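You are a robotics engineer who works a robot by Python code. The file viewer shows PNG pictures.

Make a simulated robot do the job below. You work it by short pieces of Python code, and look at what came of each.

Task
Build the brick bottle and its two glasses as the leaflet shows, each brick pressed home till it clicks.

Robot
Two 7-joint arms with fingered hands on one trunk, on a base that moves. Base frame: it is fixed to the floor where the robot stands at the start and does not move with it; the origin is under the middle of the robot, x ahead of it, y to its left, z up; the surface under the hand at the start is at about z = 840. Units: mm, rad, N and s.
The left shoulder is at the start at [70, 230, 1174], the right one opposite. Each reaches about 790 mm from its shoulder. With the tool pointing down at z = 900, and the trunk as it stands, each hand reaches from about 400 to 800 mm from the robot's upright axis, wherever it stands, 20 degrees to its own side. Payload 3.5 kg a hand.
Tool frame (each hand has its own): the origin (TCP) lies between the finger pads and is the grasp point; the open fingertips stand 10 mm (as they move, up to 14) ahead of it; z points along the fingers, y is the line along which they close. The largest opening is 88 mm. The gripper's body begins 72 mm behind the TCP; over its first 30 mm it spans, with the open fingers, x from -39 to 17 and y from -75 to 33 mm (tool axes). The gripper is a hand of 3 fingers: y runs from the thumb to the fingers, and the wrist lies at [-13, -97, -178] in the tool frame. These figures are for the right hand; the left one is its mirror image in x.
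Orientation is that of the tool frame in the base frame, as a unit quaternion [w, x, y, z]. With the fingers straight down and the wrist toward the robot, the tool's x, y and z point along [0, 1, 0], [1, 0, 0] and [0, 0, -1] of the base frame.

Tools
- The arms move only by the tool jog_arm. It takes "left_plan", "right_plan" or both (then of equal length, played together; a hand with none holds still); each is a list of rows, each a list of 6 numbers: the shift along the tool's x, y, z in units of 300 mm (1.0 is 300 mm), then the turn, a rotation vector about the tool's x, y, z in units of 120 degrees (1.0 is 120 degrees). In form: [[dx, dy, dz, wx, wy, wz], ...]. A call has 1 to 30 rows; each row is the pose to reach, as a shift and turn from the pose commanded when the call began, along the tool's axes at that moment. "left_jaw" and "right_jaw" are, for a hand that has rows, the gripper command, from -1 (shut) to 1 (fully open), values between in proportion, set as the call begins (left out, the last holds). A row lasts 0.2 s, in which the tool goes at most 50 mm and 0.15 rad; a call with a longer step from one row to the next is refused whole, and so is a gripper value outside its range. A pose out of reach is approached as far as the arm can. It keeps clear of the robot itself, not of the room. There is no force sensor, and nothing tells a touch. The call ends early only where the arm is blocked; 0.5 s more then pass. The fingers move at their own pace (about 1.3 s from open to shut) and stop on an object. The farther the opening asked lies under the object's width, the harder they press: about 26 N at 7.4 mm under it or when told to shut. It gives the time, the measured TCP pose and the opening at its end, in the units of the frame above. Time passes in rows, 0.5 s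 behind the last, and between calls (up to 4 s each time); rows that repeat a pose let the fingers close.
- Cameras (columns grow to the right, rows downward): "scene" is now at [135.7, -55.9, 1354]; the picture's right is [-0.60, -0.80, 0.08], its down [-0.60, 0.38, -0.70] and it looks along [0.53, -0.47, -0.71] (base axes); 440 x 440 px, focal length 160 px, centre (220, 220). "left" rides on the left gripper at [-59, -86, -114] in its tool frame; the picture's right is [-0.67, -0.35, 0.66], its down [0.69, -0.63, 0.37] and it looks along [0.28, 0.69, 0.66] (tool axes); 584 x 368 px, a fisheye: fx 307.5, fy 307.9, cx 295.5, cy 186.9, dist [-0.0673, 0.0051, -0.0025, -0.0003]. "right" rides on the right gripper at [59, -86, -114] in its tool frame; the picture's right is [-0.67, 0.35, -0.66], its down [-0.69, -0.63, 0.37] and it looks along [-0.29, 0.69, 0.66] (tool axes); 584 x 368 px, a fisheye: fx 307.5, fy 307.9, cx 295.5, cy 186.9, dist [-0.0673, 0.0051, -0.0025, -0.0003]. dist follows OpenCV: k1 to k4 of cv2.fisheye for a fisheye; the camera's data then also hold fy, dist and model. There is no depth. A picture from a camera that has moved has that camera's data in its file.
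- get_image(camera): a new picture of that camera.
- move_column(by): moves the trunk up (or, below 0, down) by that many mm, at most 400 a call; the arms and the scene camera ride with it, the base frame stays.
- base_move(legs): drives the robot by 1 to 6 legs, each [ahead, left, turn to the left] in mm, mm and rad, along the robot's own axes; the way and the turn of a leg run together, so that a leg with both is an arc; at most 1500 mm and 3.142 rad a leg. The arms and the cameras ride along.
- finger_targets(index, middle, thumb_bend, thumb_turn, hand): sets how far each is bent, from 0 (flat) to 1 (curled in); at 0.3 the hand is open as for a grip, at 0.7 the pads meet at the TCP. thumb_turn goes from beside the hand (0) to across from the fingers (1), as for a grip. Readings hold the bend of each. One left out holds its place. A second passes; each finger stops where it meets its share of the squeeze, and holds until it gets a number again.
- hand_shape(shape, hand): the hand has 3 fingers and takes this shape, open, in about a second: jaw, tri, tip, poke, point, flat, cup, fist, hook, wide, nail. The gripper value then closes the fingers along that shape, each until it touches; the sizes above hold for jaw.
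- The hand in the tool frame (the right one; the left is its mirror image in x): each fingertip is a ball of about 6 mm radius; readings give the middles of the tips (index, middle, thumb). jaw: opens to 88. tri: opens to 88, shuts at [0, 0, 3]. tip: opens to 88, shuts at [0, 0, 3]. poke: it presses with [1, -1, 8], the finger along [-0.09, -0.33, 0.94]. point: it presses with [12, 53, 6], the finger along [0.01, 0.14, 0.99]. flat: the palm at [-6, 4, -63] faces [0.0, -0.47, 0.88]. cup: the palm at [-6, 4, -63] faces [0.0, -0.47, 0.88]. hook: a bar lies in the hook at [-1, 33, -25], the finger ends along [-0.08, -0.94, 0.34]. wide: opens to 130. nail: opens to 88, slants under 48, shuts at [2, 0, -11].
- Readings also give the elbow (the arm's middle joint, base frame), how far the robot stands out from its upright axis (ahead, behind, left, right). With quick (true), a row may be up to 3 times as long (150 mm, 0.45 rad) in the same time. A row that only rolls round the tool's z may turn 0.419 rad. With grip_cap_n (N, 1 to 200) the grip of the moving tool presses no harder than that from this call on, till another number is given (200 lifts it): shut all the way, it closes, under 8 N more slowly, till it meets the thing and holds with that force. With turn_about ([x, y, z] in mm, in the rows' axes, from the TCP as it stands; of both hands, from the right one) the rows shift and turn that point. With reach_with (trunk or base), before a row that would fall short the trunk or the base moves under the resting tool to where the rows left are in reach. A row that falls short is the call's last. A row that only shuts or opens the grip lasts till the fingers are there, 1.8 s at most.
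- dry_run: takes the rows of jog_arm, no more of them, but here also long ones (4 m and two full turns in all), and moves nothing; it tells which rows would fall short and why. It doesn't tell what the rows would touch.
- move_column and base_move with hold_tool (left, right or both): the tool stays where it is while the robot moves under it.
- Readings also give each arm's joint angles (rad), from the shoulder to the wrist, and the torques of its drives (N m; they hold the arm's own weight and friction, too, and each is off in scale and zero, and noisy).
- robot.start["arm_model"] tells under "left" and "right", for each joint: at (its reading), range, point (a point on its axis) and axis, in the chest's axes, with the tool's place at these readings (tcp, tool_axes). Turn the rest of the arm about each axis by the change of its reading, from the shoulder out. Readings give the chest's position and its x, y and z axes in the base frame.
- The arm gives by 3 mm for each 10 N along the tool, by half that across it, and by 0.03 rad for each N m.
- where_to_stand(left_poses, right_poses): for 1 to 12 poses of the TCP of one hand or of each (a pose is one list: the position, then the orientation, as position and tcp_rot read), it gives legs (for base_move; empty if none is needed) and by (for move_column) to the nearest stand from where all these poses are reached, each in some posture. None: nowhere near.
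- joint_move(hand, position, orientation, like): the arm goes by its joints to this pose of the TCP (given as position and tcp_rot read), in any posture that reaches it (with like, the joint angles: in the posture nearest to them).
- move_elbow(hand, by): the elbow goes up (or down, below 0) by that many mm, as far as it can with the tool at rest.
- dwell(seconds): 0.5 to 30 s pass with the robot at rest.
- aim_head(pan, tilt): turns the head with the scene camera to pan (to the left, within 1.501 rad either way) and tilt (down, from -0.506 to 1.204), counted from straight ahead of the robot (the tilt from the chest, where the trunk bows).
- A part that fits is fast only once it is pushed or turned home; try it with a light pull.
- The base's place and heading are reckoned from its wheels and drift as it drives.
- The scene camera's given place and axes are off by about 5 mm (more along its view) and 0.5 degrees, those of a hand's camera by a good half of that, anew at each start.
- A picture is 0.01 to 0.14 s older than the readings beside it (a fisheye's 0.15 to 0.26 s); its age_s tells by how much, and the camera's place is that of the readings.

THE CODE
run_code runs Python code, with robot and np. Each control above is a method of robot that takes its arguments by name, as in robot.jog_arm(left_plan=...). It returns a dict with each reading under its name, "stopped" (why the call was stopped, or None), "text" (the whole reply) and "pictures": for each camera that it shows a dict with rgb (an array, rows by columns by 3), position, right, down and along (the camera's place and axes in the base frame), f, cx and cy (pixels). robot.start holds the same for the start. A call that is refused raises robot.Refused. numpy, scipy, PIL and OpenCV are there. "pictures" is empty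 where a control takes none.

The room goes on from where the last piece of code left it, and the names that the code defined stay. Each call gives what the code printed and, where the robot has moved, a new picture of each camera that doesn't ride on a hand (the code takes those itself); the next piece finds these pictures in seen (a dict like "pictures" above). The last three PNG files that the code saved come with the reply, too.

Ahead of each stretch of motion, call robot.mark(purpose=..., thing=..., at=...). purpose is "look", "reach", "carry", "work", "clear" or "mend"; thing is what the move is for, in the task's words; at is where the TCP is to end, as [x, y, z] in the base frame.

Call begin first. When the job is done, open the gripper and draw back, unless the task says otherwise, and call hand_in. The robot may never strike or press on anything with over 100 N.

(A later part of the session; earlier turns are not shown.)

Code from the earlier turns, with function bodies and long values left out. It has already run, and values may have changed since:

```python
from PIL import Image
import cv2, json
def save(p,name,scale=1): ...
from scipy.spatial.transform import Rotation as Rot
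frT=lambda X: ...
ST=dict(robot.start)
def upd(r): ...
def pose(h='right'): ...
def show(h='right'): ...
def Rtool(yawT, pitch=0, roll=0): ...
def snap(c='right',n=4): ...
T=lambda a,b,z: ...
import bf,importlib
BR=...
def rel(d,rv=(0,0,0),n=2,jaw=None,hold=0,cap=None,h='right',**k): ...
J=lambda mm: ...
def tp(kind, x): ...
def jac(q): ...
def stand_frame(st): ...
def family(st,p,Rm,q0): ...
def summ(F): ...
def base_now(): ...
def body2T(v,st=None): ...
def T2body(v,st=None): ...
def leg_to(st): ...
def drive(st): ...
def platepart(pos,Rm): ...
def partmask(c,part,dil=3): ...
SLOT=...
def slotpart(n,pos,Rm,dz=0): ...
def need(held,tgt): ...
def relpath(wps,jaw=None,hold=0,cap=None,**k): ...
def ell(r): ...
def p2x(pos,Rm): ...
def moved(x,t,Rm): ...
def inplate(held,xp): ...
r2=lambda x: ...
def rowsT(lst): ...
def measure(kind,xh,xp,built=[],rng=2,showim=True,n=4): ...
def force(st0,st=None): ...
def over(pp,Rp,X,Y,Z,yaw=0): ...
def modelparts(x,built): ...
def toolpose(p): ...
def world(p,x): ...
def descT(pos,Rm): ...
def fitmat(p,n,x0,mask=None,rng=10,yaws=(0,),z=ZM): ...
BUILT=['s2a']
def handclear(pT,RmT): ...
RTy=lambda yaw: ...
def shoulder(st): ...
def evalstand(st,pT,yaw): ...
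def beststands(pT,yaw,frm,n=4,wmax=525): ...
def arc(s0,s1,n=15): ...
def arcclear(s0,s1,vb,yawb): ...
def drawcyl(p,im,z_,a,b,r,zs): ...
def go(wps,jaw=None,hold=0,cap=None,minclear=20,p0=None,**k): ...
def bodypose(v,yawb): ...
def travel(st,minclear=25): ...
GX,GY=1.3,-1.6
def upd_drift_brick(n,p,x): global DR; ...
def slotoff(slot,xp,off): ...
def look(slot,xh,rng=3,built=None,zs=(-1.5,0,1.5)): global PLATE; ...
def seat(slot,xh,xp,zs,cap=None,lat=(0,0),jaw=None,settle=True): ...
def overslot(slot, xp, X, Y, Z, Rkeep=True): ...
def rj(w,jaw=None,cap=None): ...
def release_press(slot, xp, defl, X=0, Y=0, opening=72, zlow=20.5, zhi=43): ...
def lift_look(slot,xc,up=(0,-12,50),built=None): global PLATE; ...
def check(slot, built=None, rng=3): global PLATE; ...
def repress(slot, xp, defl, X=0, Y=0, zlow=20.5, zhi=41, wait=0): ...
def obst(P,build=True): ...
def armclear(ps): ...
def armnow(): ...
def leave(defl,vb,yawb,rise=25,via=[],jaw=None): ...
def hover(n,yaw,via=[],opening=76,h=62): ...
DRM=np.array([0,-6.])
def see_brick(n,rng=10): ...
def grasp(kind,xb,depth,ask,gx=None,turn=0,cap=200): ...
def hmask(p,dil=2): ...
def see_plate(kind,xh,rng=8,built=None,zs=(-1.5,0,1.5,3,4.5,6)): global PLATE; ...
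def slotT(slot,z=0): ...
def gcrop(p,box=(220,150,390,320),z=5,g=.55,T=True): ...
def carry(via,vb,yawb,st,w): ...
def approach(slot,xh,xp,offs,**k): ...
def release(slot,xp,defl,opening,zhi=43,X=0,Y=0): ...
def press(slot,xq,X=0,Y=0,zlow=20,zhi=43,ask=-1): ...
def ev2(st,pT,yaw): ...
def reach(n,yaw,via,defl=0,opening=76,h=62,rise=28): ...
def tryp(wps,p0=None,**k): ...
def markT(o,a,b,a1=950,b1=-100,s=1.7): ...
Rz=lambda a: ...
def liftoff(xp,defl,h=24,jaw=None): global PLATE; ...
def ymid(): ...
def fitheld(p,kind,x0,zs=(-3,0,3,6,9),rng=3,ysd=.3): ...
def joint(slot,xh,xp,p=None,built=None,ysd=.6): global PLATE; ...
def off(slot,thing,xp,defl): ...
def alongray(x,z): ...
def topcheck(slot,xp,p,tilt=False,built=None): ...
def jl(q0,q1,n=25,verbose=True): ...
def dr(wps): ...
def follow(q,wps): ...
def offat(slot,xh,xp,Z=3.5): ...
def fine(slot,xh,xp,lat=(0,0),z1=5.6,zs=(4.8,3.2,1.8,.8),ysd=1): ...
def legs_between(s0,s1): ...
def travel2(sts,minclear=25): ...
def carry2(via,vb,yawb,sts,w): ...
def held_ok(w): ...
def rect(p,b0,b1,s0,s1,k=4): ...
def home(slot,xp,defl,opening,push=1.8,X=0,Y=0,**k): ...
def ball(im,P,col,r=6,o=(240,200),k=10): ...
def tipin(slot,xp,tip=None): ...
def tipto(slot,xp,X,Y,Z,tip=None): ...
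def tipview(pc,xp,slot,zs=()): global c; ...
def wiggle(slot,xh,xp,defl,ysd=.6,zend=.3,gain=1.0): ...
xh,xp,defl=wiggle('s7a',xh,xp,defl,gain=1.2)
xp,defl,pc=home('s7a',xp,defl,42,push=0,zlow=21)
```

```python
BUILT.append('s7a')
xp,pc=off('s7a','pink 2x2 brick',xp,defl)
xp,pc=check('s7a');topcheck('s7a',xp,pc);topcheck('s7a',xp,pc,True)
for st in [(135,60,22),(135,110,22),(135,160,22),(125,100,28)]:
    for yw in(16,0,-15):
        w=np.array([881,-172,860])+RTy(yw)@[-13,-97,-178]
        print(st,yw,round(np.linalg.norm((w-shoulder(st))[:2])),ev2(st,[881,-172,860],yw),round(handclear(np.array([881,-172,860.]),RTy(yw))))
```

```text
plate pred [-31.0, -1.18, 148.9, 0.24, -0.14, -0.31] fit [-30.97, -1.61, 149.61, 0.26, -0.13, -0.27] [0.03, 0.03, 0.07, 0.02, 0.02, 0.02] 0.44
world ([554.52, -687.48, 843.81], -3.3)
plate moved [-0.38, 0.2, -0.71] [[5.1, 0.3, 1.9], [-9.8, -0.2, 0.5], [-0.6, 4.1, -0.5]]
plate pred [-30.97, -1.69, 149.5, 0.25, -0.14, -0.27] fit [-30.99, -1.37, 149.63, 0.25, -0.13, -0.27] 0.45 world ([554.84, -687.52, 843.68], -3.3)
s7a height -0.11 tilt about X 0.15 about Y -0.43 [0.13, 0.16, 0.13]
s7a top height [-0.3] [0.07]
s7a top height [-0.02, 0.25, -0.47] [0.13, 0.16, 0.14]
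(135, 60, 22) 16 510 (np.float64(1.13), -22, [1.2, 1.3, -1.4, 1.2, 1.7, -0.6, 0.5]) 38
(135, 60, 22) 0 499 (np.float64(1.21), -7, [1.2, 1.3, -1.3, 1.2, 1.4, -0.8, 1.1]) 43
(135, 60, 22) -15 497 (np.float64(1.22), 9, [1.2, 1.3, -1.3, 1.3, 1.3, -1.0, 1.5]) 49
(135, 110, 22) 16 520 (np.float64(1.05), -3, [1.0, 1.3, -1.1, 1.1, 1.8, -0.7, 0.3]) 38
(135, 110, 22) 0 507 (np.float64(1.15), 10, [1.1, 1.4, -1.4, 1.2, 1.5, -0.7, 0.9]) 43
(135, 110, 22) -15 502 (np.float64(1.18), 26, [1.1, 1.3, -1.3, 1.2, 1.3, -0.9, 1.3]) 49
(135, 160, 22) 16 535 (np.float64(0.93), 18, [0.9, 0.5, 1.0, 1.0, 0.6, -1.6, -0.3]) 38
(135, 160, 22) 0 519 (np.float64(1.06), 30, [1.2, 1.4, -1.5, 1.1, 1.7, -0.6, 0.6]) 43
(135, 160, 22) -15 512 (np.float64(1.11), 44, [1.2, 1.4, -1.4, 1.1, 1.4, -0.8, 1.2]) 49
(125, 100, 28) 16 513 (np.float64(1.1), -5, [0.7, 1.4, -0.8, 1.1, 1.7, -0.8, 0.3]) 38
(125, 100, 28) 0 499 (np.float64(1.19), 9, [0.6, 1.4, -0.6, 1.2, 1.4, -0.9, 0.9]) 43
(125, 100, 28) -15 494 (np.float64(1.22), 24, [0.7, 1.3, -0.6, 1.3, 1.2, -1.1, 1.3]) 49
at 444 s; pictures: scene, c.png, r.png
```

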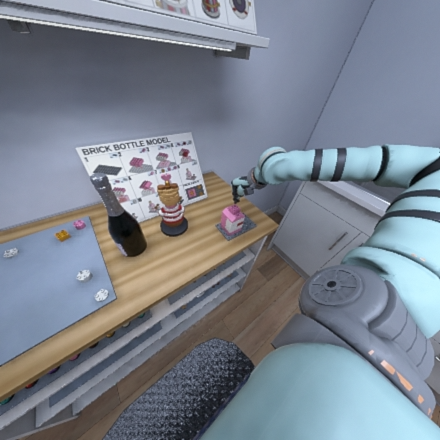

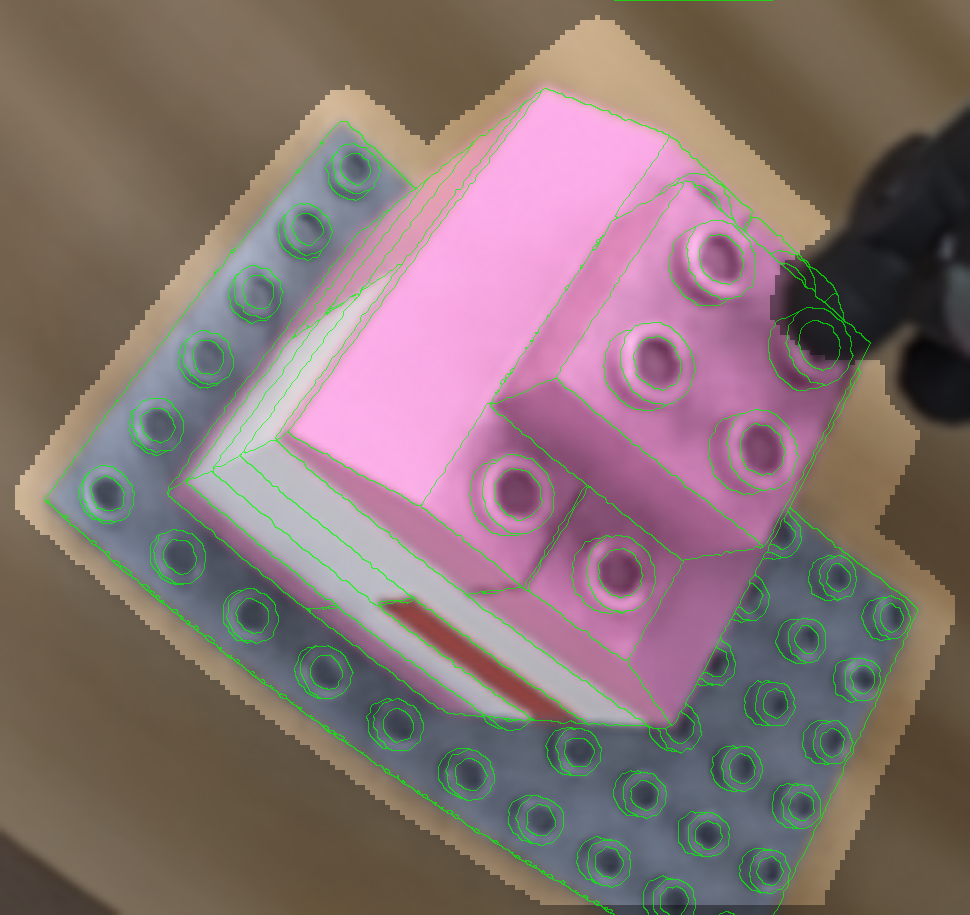

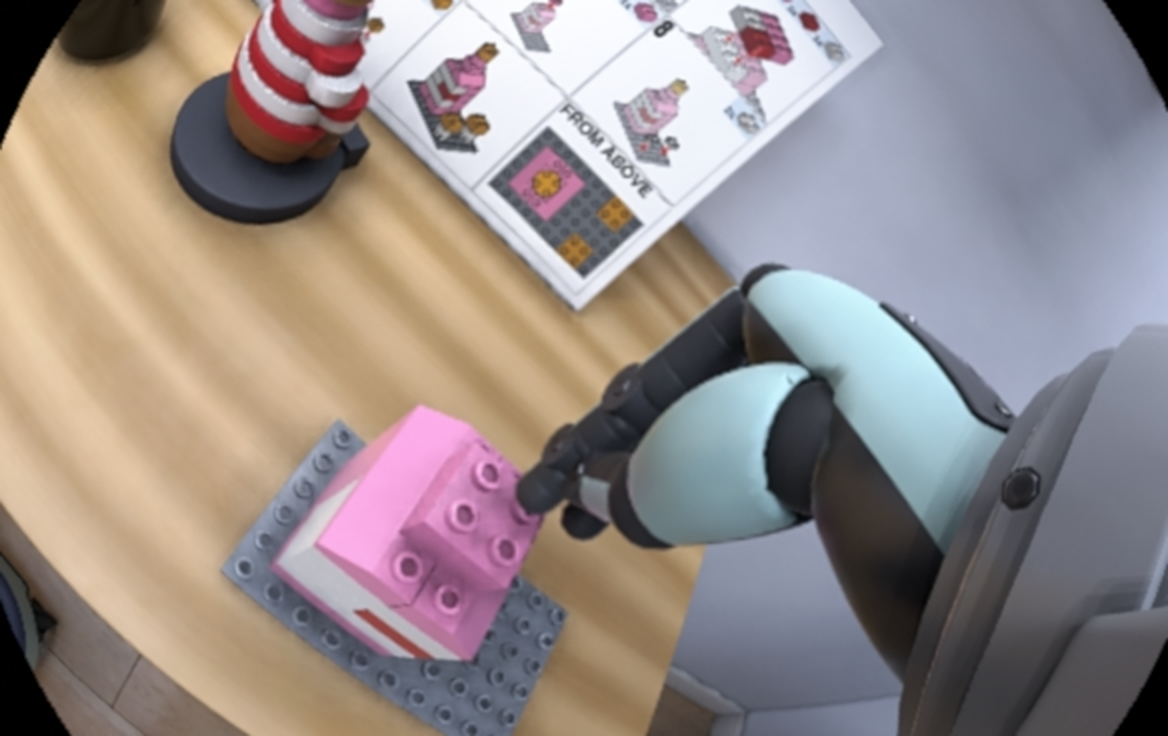

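```python
for st in [(135,210,22),(128,210,27),(128,260,27),(120,250,32)]:
    for yw in(-15,-29):
        w=np.array([881,-172,860])+RTy(yw)@[-13,-97,-178]
        print(st,yw,round(np.linalg.norm((w-shoulder(st))[:2])),ev2(st,[881,-172,860],yw),[ev2(st,p_,yw)[1] for p_ in([881,-172,907],[800,-110,945],[700,-20,950])])
```

```text
(135, 210, 22) -15 527 (np.float64(1.0), 64, [1.2, 1.4, -1.6, 1.0, 1.6, -0.7, 0.9]) [62, 101, 162]
(135, 210, 22) -29 525 (np.float64(1.01), 79, [1.2, 1.4, -1.5, 1.0, 1.5, -0.8, 1.3]) [76, 109, 156]
(128, 210, 27) -15 523 (np.float64(1.03), 65, [1.0, 1.5, -1.3, 1.1, 1.6, -0.7, 0.9]) [64, 103, 166]
(128, 210, 27) -29 521 (np.float64(1.05), 81, [1.1, 1.5, -1.5, 1.1, 1.5, -0.8, 1.3]) [78, 112, 161]
(128, 260, 27) -15 543 (np.float64(0.85), 81, [1.0, 0.7, 1.6, 0.9, -0.1, -1.3, -0.2]) [81, 118, 196]
(128, 260, 27) -29 539 (np.float64(0.9), 98, [1.1, 0.6, 1.6, 0.9, -0.3, -1.2, 0.0]) [99, 132, 195]
(120, 250, 32) -15 540 (np.float64(0.89), 80, [1.0, 0.7, 1.6, 0.9, -0.1, -1.4, -0.2]) [80, 117, 196]
(120, 250, 32) -29 535 (np.float64(0.93), 97, [1.0, 0.7, 1.6, 1.0, -0.3, -1.3, 0.0]) [98, 132, 195]
at 444 s; pictures: none, as the robot has not moved
```

```python
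def inbody(st,pT):
    h=np.radians(st[2]);d=np.array(pT[:2],float)-st[:2];return [np.cos(h)*d[0]+np.sin(h)*d[1],-np.sin(h)*d[0]+np.cos(h)*d[1],pT[2]]
st=(132,215,24);p,Rm=pose()
r=dr([bodypose(inbody(st,[800,-95,955]),-36),bodypose(inbody(st,[881,-172,907]),-44),bodypose(inbody(st,[881,-172,858]),-44)]);print(r)
assert r[1].startswith('every')
robot.mark(purpose='reach',thing='pink round brick',at=list(T(881,-172,859)))
travel2([(105,160,0),st])
hover('Pr',-20,via=[(T(800,-95,955),Rtool(-12))],opening=46)
xb,pb=see_brick('Pr')
```

```text
(11, 'every row is in reach')
Traceback (most recent call last):
  File "code164", line 8, in <module>
    travel2([(105,160,0),st])
    ~~~~~~~^^^^^^^^^^^^^^^^^^
  File "code123", line 10, in travel2
    if cl<minclear: raise RuntimeError('arc clear %.0f'%cl)
                    ^^^^^^^^^^^^^^^^^^^^^^^^^^^^^^^^^^^^^^^
RuntimeError: arc clear 23
at 444 s; pictures: scene
```

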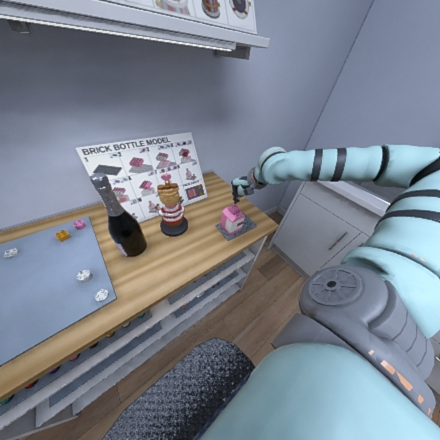

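```python
travel2([(82,150,0),st])
hover('Pr',-20,via=[(T(800,-95,955),Rtool(-12))],opening=46)
xb,pb=see_brick('Pr')
```

```text
legs [[-27.24, 401.78, 0.01], [62.88, 53.57, 0.42]] now [130.8 200.4  24.4] clear 34
rows 10 clear 50 elbow [ 506.8 -206.9 1138.1]
right t=451.7 pos [ 770.3 -459.4  910.8] T [ 880.2 -172.   910.8] yawT -19.8 z-axis [   -1.     2. -1000.] open 13.3 q [0.791, 1.52, -0.812, 1.194, 1.464, -1.052, 1.131] base [190.8, 144.3, 0.081]
arm clear 62
Pr pred [-0.93, -0.38, 64.68, -35.87, -0.19, 0.04] fit [-5.68, -0.95, 63.39, -37.11, -0.19, 0.04] [0.11, 0.14, 0.27, 0.13] 0.66
drift [  0.3 -12.3]
at 452 s; pictures: scene, r.png, c.png
```

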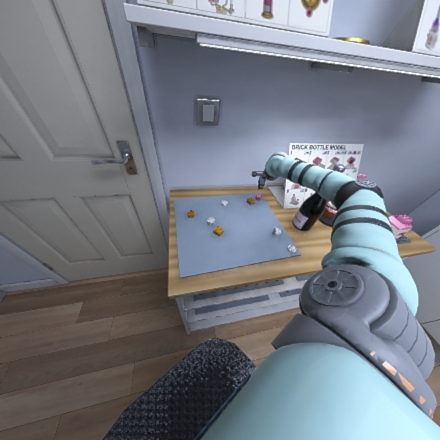

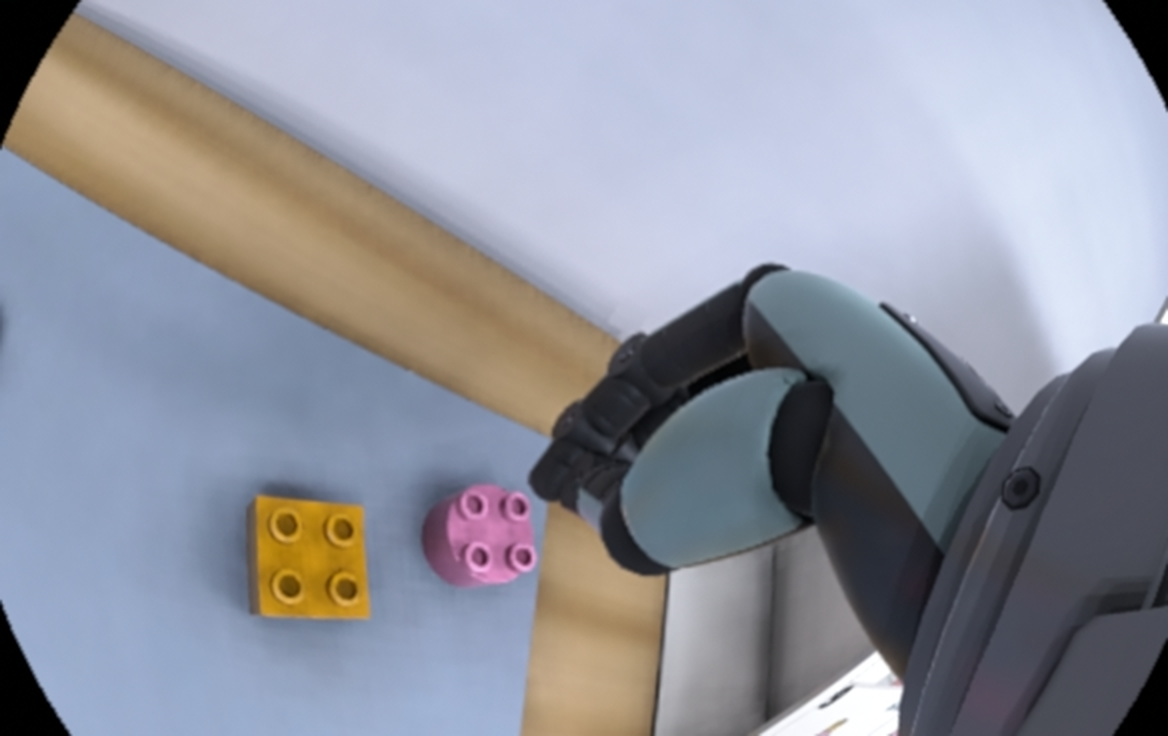

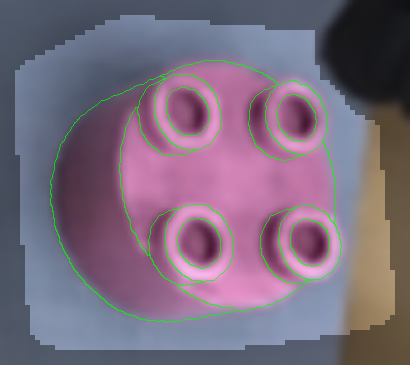

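```python
print(ST['right_fingertips'],ST['right_bend'],ST['right_shape']);print(ST['text'][:1500])
im=cv2.resize(pb['rgb'][150:300,240:420],None,fx=6,fy=6,interpolation=cv2.INTER_CUBIC);Image.fromarray((255*(im/255.)**.55).astype(np.uint8)).save('z.png')
```

```text
[[4.9, -0.9, -3.6], [-8.6, 1.9, -7.1], [-0.9, 7.9, -5.3]] [0.74, 0.75, 0.79, 1.0] jaw
clock: 452.2
left_position: [496.2, 470.6, 1130.2]
left_tcp_rot: [0.001, 0.679, 0.734, 0.0]
left_opening: 87.8
left_shape: jaw
left_bend: [0.3, 0.3, 0.3, 0.97]
left_fingertips: [[-6.0, 49.2, 2.5], [8.9, 50.1, 3.1], [-0.1, -50.3, 0.6]]
left_joint angles: [1.115, 2.37, -0.503, 2.505, 2.253, -1.14, 1.119]
left_joint torques: [1.84, 4.7, 2.81, -3.43, -0.09, 0.21, 0.07]
left_elbow: [147.0, 612.6, 1316.0]
right_position: [770.3, -459.5, 910.5]
right_tcp_rot: [-0.001, 0.905, 0.426, 0.0]
right_opening: 13.3
right_shape: jaw
right_bend: [0.74, 0.75, 0.79, 1.0]
right_fingertips: [[4.9, -0.9, -3.6], [-8.6, 1.9, -7.1], [-0.9, 7.9, -5.3]]
right_joint angles: [0.789, 1.52, -0.812, 1.194, 1.464, -1.052, 1.131]
right_joint torques: [7.71, 9.43, 4.11, -0.68, -0.17, 0.22, 0.08]
right_elbow: [407.0, -366.0, 1138.1]
trunk travel left (down, up): [-221.0, 233.0]
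robot x, y, heading: [190.8, 144.3, 0.081]
stands out: [560.0, 256.0, 549.0, 691.0]
chest position: [210.1, 144.6, 1143.3]
chest axes: [[0.9858, 0.0822, -0.1461], [-0.083, 0.9965, 0.0007], [0.1457, 0.0114, 0.9893]]
head pan, tilt: [-0.651, 0.677]
at 452 s; pictures: z.png
```

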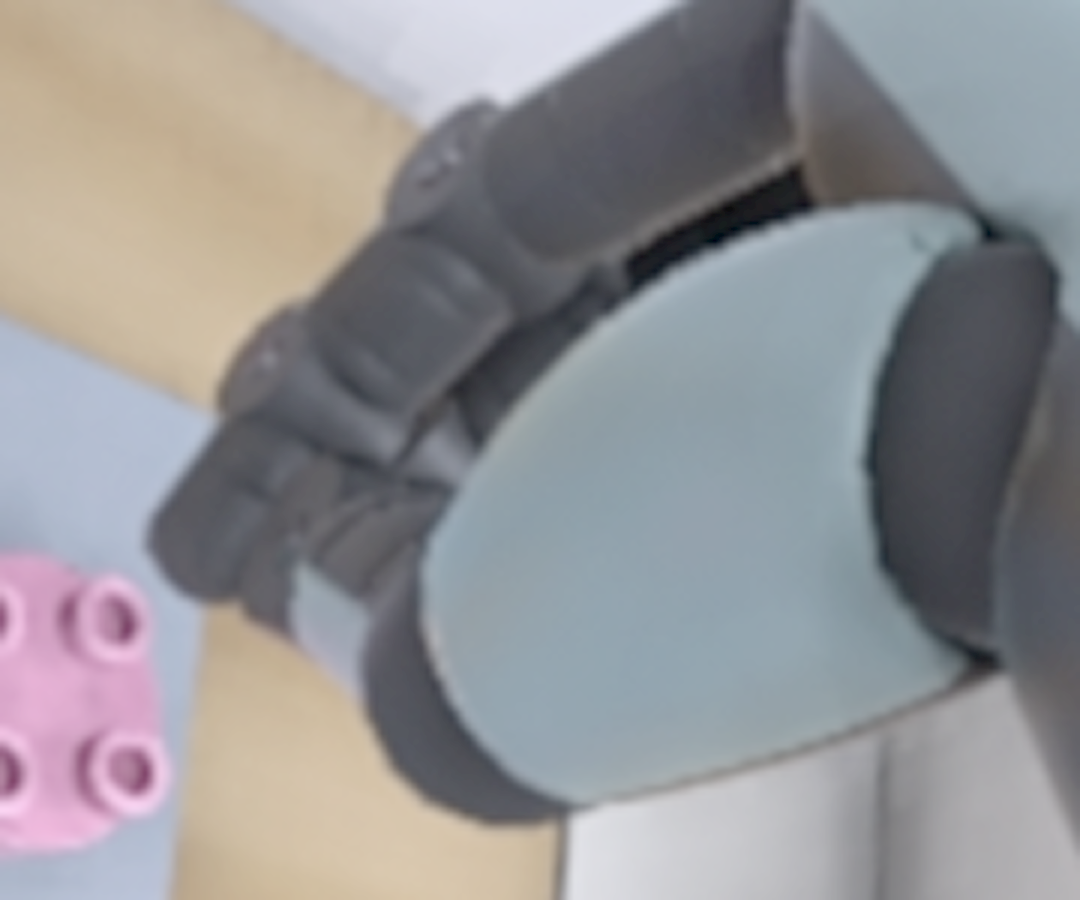

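```python
robot.mark(purpose='mend',thing='fingers',at=list(pose()[0]))
rel([0,0,0],n=1,jaw=1);show();print(ST['right_fingertips'],ST['right_bend'])
```

```text
right t=454.0 pos [ 770.3 -459.5  910.5] T [ 880.3 -172.1  910.5] yawT -19.8 z-axis [   -1.     2. -1000.] open 87.1 q [0.789, 1.52, -0.812, 1.194, 1.464, -1.052, 1.131] base [190.8, 144.3, 0.081]
[[4.8, 45.0, 3.0], [-10.3, 49.5, 3.8], [0.6, -50.3, 0.7]] [0.32, 0.3, 0.33, 0.97]
at 454 s; pictures: scene
```

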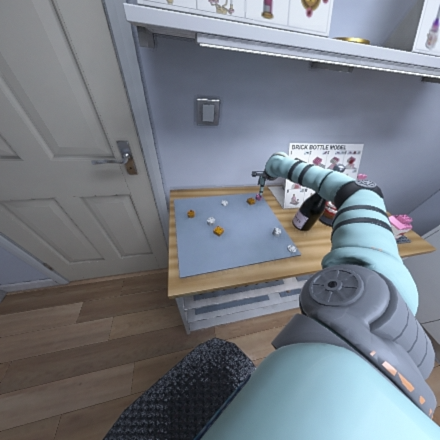

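```python
def grasp(kind,xb,depth,ask,gx=None,turn=0,cap=200,pre=None):
    tq,Rq=need(tp(kind,[GX if gx is None else gx,GY,depth,turn,0,0]),tp(kind,xb))
    relpath([(tq-Rq[:,2]*22,Rq),(tq,Rq)],vmax=25 if pre is None else 16,jaw=None if pre is None else J(pre));z0=ST['right_position'][2]
    rel([0,0,0],n=1,jaw=J(ask),cap=cap);show();print('z before',z0,ST['right_fingertips'],ST['right_bend'])
    return np.array([GX if gx is None else gx,GY,depth,turn,0,0.])
robot.mark(purpose='reach',thing='pink round brick',at=list(T(879,-176,859)))
xb=alongray(xb,63.9)
xh=grasp('round',xb,13.6,0,gx=.8,turn=xb[3],cap=8,pre=46)
pb=snap();save(pb,'r.png',2);xh,vh=fitheld(pb,'round',xh,zs=(-3,4),ysd=1.5);Image.fromarray(bf.overlay(vh,5)).save('c.png')
```

```text
right t=456.4 pos [ 768.6 -465.1  859.4] T [ 880.6 -177.9  859.4] yawT -19.8 z-axis [    2.    -4. -1000.] open 23.8 q [0.728, 1.449, -0.829, 1.136, 1.374, -0.932, 1.122] base [190.8, 144.3, 0.081]
z before 858.9 [[5.3, 18.2, 3.9], [-9.0, 16.7, 3.7], [0.4, -23.2, 3.0]] [0.58, 0.6, 0.56, 1.0]
held [0.08, -2.95, 12.97, -37.74, -0.17, -0.78] [0.13, 0.23, 0.23, 0.16, 0.21, 0.22] 0.45 ymid -5.0
at 456 s; pictures: scene, r.png, c.png
```

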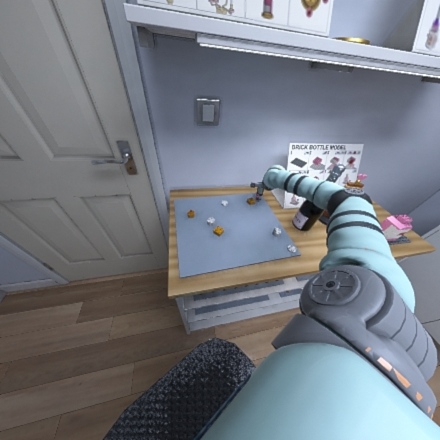

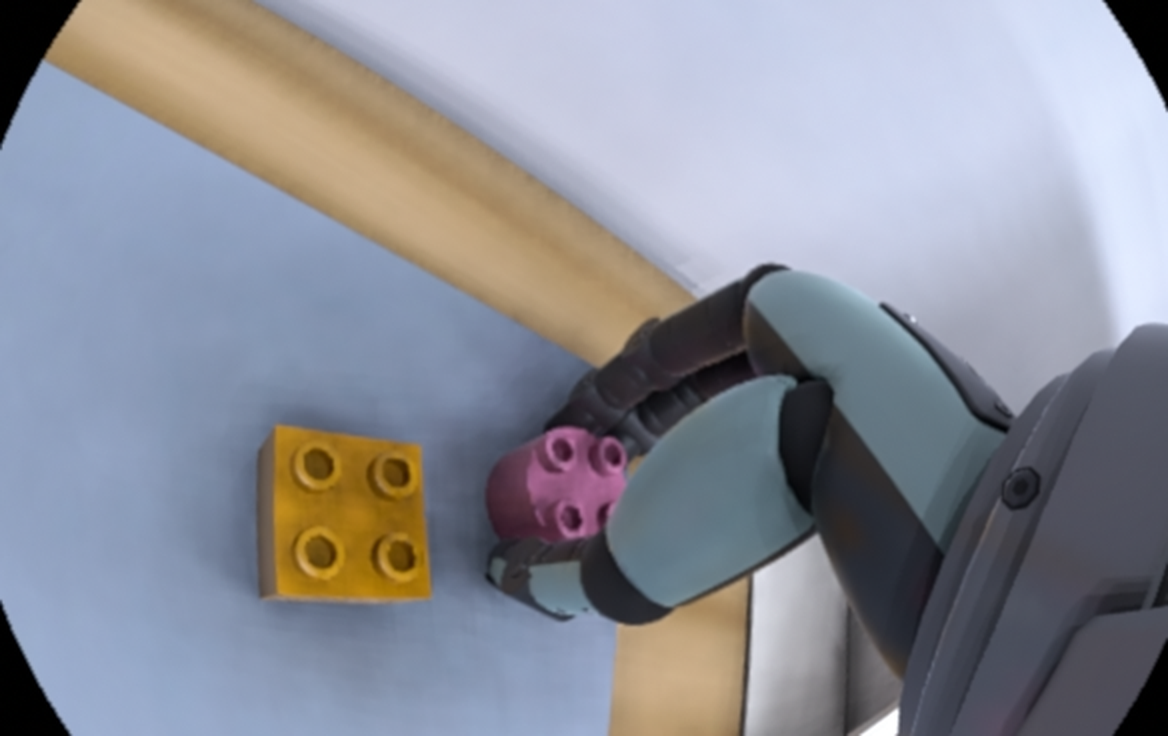

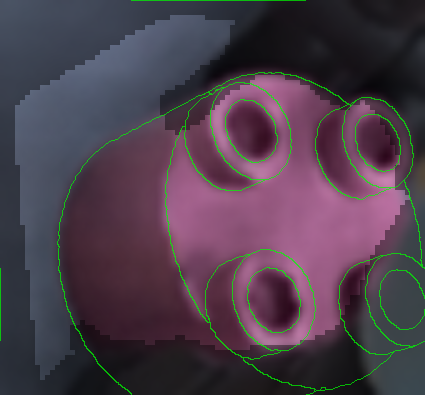

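```python
def held_ok(w):
    o=ST['right_opening']
    if not (w-19<o<w+1): raise RuntimeError('grip lost? opening %.1f'%o)
robot.mark(purpose='carry',thing='pink round brick',at=list(frT(slotT('s7b',17))))
p,Rm=pose()
via=[(p+[0,0,45],Rm),(T(825,-105,960),Rtool(0)),(T(740,-25,1015),Rtool(40))]
carry2(via,[425,-400,1040],49,[(95,150,0),(112,-268,0)],31.6)
del BR['Pr']
xh,xp,pc=see_plate('round',xh,rng=14,zs=(-2,4));save(pc,'r.png',2)
```

```text
rows 16 clear 46 elbow [ 425.4 -237.4 1262.7]
right t=460.8 pos [ 645.8 -219.  1037.8] T [ 681.8   12.2 1037.8] yawT 73.4 z-axis [    2.    -1. -1000.] open 22.7 q [0.782, 2.018, -0.737, 1.897, 2.697, -1.035, -0.562] base [190.8, 144.3, 0.081]
legs [[-45.96, -41.92, -0.43], [17.0, -418.0, 0.0]] now [ 113.8 -263.4    0. ] clear 65
right t=465.7 pos [ 278.9 -805.3 1038.7] T [ 534.7 -663.6 1038.7] yawT 48.7 z-axis [    2.    -1. -1000.] open 23.8 q [0.782, 2.018, -0.737, 1.897, 2.697, -1.035, -0.562] base [18.2, -286.2, -0.344]
held [-0.5, -4.29, 12.86, -36.78, 1.74, -2.38] [0.12, 0.19, 0.2, 0.16, 0.19, 0.23] 0.62 ymid -5.2
plate pred [-30.88, -5.53, 195.27, 51.99, 0.08, 0.08] fit [-33.02, -6.81, 194.51, 51.78, -0.02, 0.15] [0.04, 0.05, 0.14, 0.03, 0.03, 0.03] 0.48
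world ([555.6, -689.9, 844.45], -3.0)
at 466 s; pictures: scene, c.png, r.png
```

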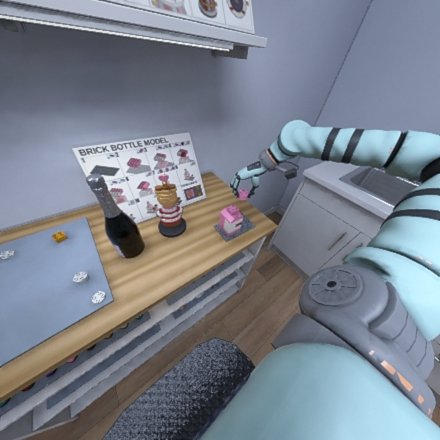

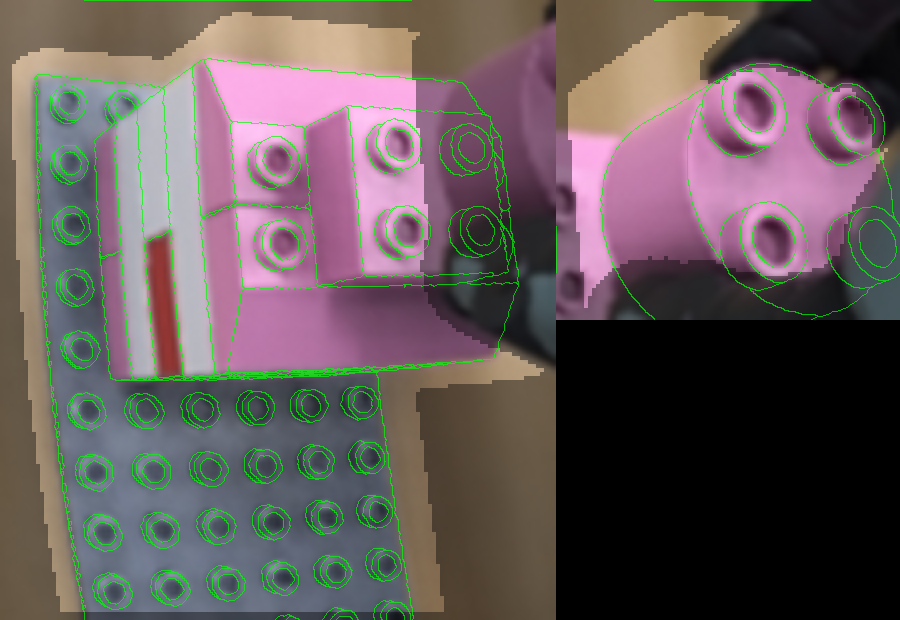

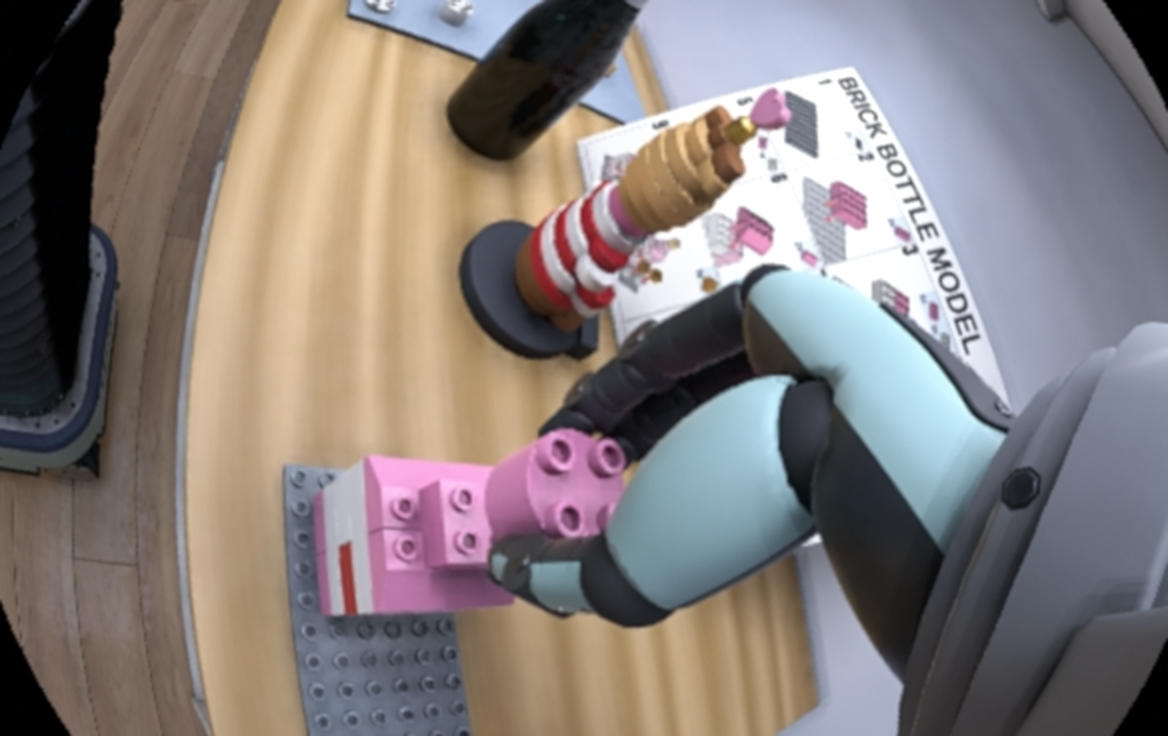

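```python
xh=np.array([-.3,-4,13.1,-37,1,-1.6])
xp=approach('s7b',xh,xp,[(1,-4,36),(0,0,9)],vmax=28)
xh,xp,pc=joint('s7b',xh,xp,ysd=1)
robot.mark(purpose='work',thing='pink round brick',at=list(pose()[0]-[0,0,9]))
xh,xp,defl=fine('s7b',xh,xp,ysd=1)
```

```text
right t=467.3 pos [ 302.6 -805.5  981.2] T [ 557.1 -655.8  981.2] yawT 49.5 z-axis [   0.   32. -999.] open 23.8 q [0.738, 1.831, -0.749, 1.833, 2.552, -0.986, -0.559] base [18.2, -286.2, -0.344]
joint held [-0.41, -3.7, 13.34, -36.97, 0.94, -1.54] [0.14, 0.26, 0.26, 0.14, 0.2, 0.21] plate [-23.63, -31.22, 135.31, 52.67, 0.83, -1.52] 0.48 | off slot [-0.58, -0.27, 7.73] [-0.36, -0.05, -0.1]
right t=468.5 pos [ 303.4 -806.3  979. ] T [ 558.1 -656.3  979. ] yawT 50.2 z-axis [   -3.    31. -1000.] open 23.8 q [0.737, 1.824, -0.749, 1.822, 2.557, -0.997, -0.569] base [18.2, -286.2, -0.344]
F [ 0.2  0.3 -0.3] [[5.0, 16.2, 4.2], [-8.8, 15.1, 3.1], [1.2, -21.9, 2.0]]
joint held [-0.51, -4.07, 13.25, -36.62, 1.05, -1.51] [0.13, 0.24, 0.24, 0.13, 0.19, 0.2] plate [-22.16, -30.97, 133.72, 53.27, 0.75, -1.6] 0.47 | off slot [0.78, 0.49, 6.17] [-0.11, -0.25, -0.18]
right t=469.9 pos [ 303.6 -805.4  975.7] T [ 558.  -655.4  975.7] yawT 50.2 z-axis [   6.   38. -999.] open 23.8 q [0.724, 1.822, -0.75, 1.822, 2.562, -0.977, -0.592] base [18.2, -286.2, -0.344]
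F [-1.2 -1.  -1.1] [[5.0, 16.2, 4.2], [-8.8, 15.1, 3.1], [1.2, -21.9, 2.0]]
joint held [-0.73, -4.0, 12.86, -36.66, 0.92, -2.48] [0.14, 0.25, 0.25, 0.14, 0.2, 0.21] plate [-22.99, -32.73, 129.68, 53.19, 1.31, -1.64] 0.45 | off slot [-0.19, 0.47, 2.84] [-0.17, 0.91, -0.19]
deflection 1.4646267192402433
at Z=3.5 [0.01, -0.1, 3.5]
at 470 s; pictures: scene, c.png
```

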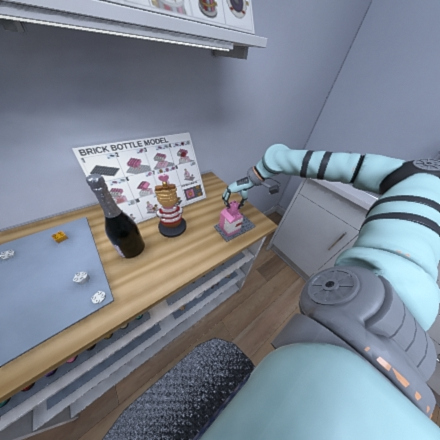

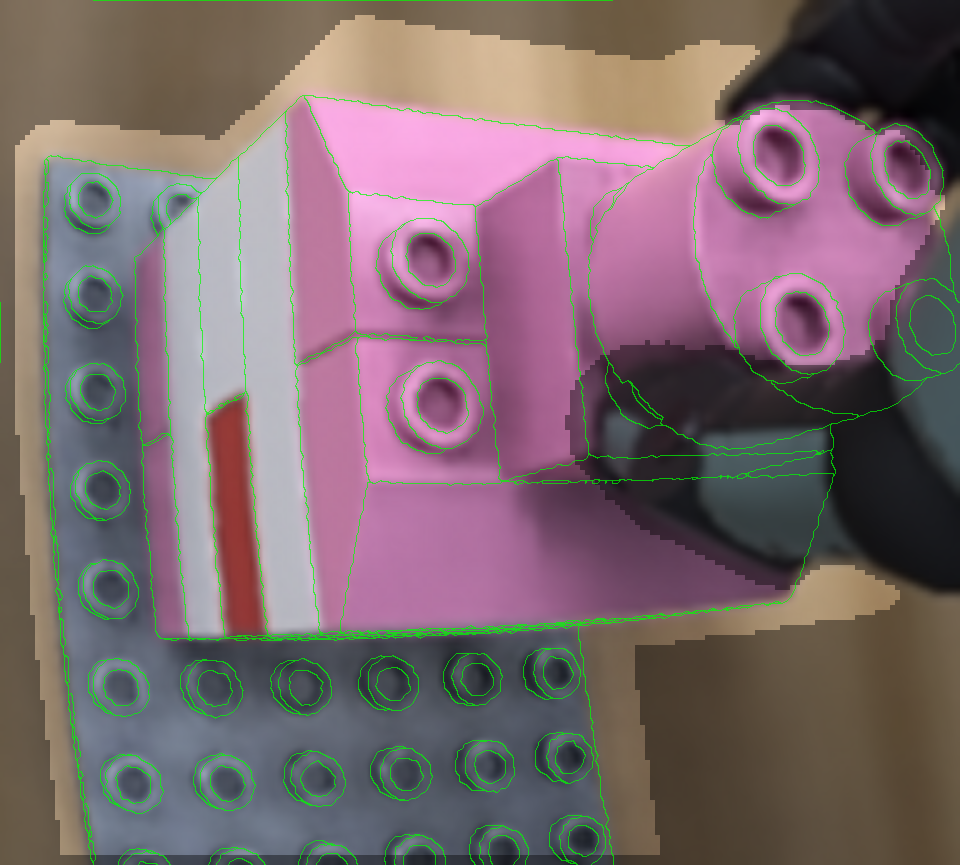

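```python
def overslot(slot,xp,X,Y,Z,Rkeep=True):
    _,pp,Rp=tp('base',xp);pos=pp+Rp@(np.array(SLOT[slot][1:4],float)+[X,Y,Z])
    ax=np.cross([0,0,1.],-Rp[:,2]);Rm=Rot.from_rotvec(ax).as_matrix()
    return pos-Rm@np.array([1.0,-1.0,0]),Rm
xp,defl,pc=home('s7b',xp,defl,42,push=2,zlow=21)
```

```text
shut to 0.0
right t=475.8 pos [ 301.2 -808.5  991. ] T [ 556.7 -659.1  991. ] yawT 49.9 z-axis [   11.    -9. -1000.] open 0.0 q [0.74, 1.847, -0.726, 1.836, 2.529, -0.997, -0.55] base [18.2, -286.2, -0.344]
F [ -9.7   5.1 -17.1]
plate pred [-16.11, -27.5, 147.36, 53.14, 0.22, 0.88] fit [-15.33, -27.66, 148.32, 53.08, 0.31, 0.81] 0.46 world ([553.94, -689.83, 843.13], -2.9)
s7b height -0.10 tilt about X 0.24 about Y -0.34 [0.26, 0.37, 0.16]
deflection 12.052803494993071 [[4.6, -2.3, 2.7], [-9.5, -0.8, 1.0], [-1.4, 0.8, -0.1]]
s7b top height [-0.36, -0.03, -0.59] [0.28, 0.39, 0.17]
at 476 s; pictures: scene, c.png, r.png
```

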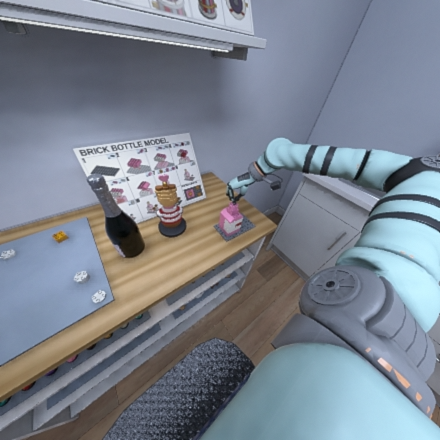

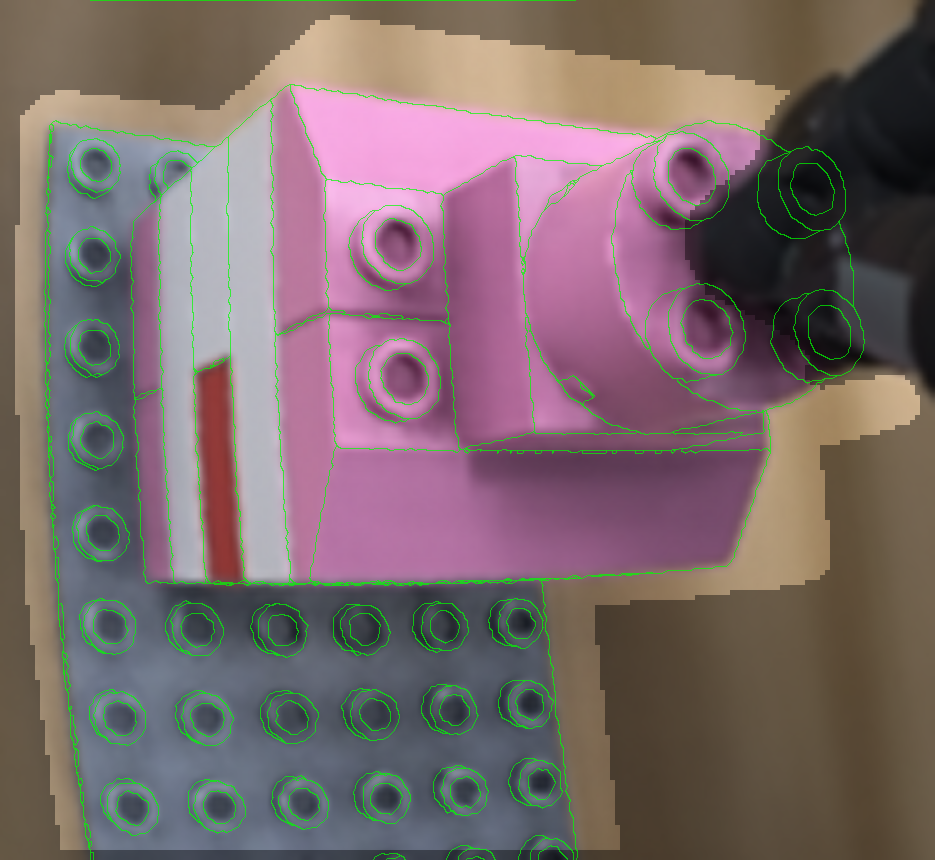

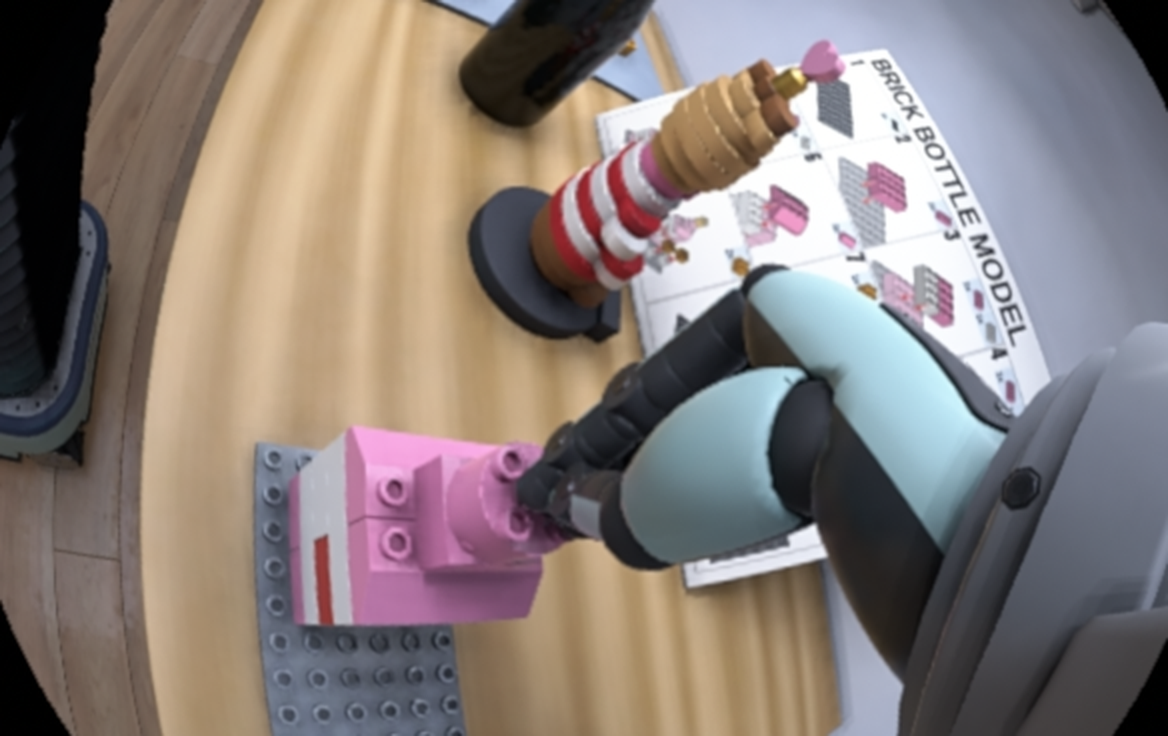

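```python
BUILT.append('s7b')
xp,pc=off('s7b','pink round brick',xp,defl)
topcheck('s7b',xp,pc);topcheck('s7b',xp,pc,True)
st=(138,170,20);p,Rm=pose()
r=dr([bodypose(inbody(st,[760,90,965]),32),bodypose(inbody(st,[796,182,907]),25),bodypose(inbody(st,[796,182,858]),25)]);print(r)
assert r[1].startswith('every')
robot.mark(purpose='reach',thing='orange round brick',at=list(T(796,182,859)))
travel2([(95,120,0),st])
DRM[:]=(3,-10)
hover('Or',45,via=[(T(760,90,965),Rtool(52))],opening=46)
xb,pb=see_brick('Or')
```

```text
plate pred [-16.33, -26.14, 173.52, 53.14, 0.09, -0.04] fit [-17.07, -25.63, 172.28, 53.22, 0.02, 0.01] [0.03, 0.04, 0.09, 0.03, 0.02, 0.02] 0.47
world ([554.83, -689.92, 844.37], -3.0)
plate moved [0.81, -0.38, 1.24] [[4.6, -2.3, 2.7], [-10.8, -0.3, 1.7], [-1.4, 0.8, -0.1]]
s7b top height [-0.11] [0.08]
s7b top height [0.01, 0.13, -0.0] [0.1, 0.14, 0.12]
(10, 'every row is in reach')
legs [[-18.71, 383.21, -0.0], [51.29, 41.99, 0.35]] now [142.9 165.2  19.8] clear 38
rows 9 clear 104 elbow [ 568.2 -132.7 1092.3]
right t=484.0 pos [809.  -98.5 908.1] T [794.7 180.7 908.1] yawT 45.5 z-axis [    4.    -0. -1000.] open 44.9 q [1.19, 0.995, -0.983, 1.497, 1.484, -1.107, 0.625] base [190.3, 107.2, 0.001]
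arm clear 135
Or pred [1.57, 1.08, 62.27, 0.39, 0.19, 0.25] fit [0.12, 0.8, 62.96, 0.61, 0.19, 0.25] [0.1, 0.15, 0.27, 0.19] 0.41
drift [  3.8 -11.2]
at 485 s; pictures: scene, r.png, c.png
```

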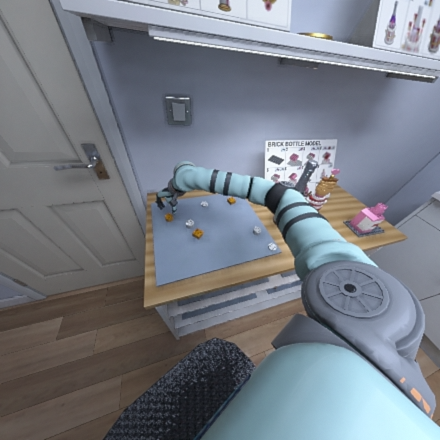

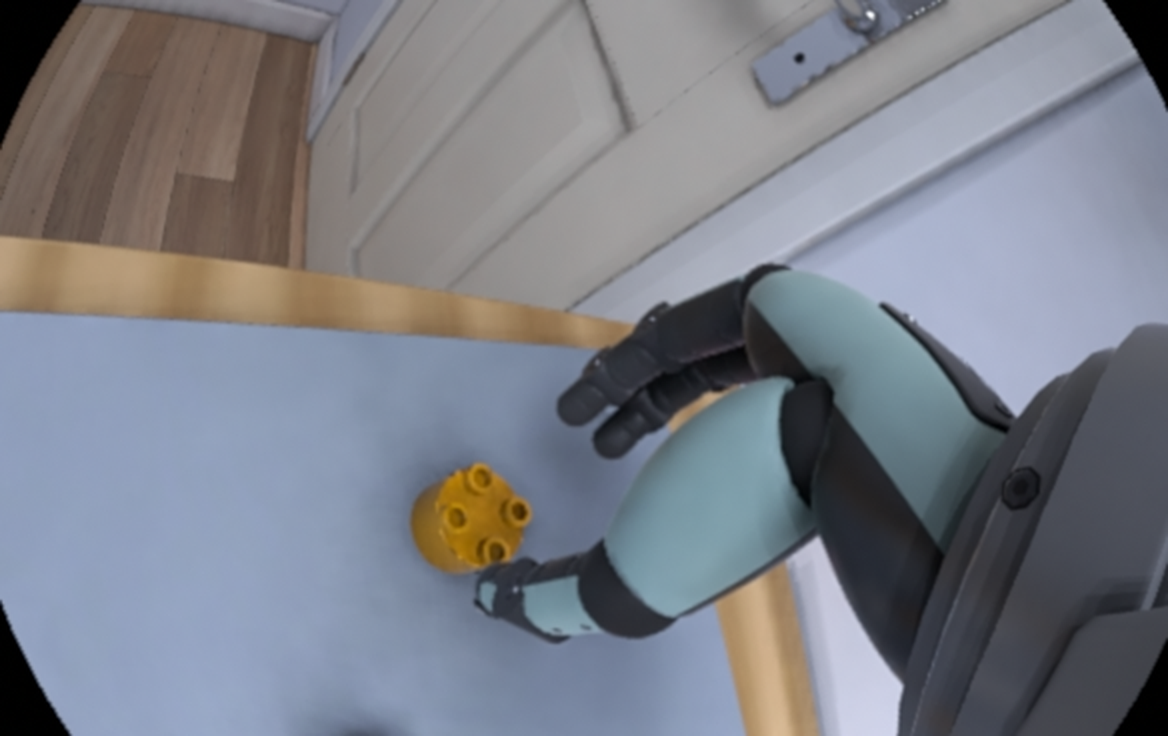

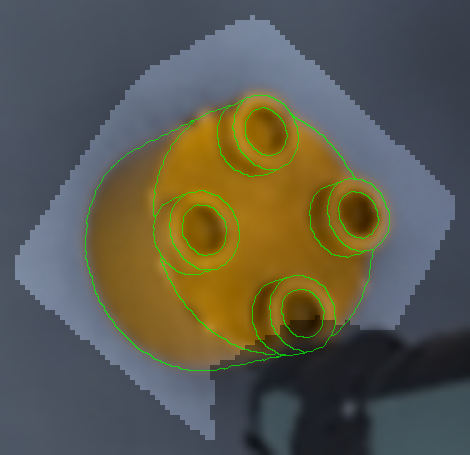

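```python
xh=grasp('round',xb,13.6,0,gx=.8,turn=0,cap=8);held_ok(31.6)
robot.mark(purpose='carry',thing='orange round brick',at=list(frT(slotT('s7c',17))))
p,Rm=pose()
via=[(p+[0,0,45],Rm),(T(765,95,975),Rtool(36))]
carry2(via,[432,-400,1052],-3,[(92,120,0),(105,-265,0)],31.6)
del BR['Or']
xh,xp,pc=see_plate('round',xh,rng=14,zs=(-2,4));save(pc,'r.png',2)
```

```text
right t=487.0 pos [ 811.4 -100.6  858.8] T [797.6 179.6 858.8] yawT 44.4 z-axis [   -8.     3. -1000.] open 26.3 q [1.126, 0.93, -1.0, 1.426, 1.398, -1.021, 0.599] base [190.2, 107.2, 0.001]
z before 859.1 [[5.1, 17.1, 3.2], [-9.7, 16.9, 2.7], [0.8, -22.7, 1.4]] [0.6, 0.6, 0.56, 1.0]
rows 11 clear 142 elbow [ 382.1 -295.5 1264. ]
right t=489.7 pos [ 623.1 -292.8 1051.5] T [ 685.4  -65.  1051.5] yawT 17.2 z-axis [   10.     4. -1000.] open 24.8 q [1.059, 2.053, -0.885, 2.173, 1.805, -1.002, 0.976] base [190.3, 107.2, 0.001]
legs [[-58.18, -35.97, -0.35], [13.0, -385.0, 0.0]] now [ 102.8 -255.9    0. ] clear 50
right t=494.3 pos [ 280.9 -801.6 1048.6] T [ 535.3 -659.5 1048.6] yawT -2.9 z-axis [   10.    -1. -1000.] open 24.7 q [1.059, 2.049, -0.883, 2.173, 1.805, -1.005, 0.977] base [10.3, -275.5, -0.344]
held [-0.8, -4.03, 10.97, -2.9, 0.64, -4.02] [0.19, 0.26, 0.42, 0.54, 0.36, 0.38] 0.64 ymid -4.3
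plate pred [-30.87, 18.28, 205.73, 0.21, 0.51, 0.0] fit [-27.57, 17.78, 206.07, 0.38, 0.39, -0.21] [0.05, 0.04, 0.11, 0.03, 0.03, 0.02] 0.46
world ([554.5, -686.6, 844.03], -3.2)
at 494 s; pictures: scene, c.png, r.png
```

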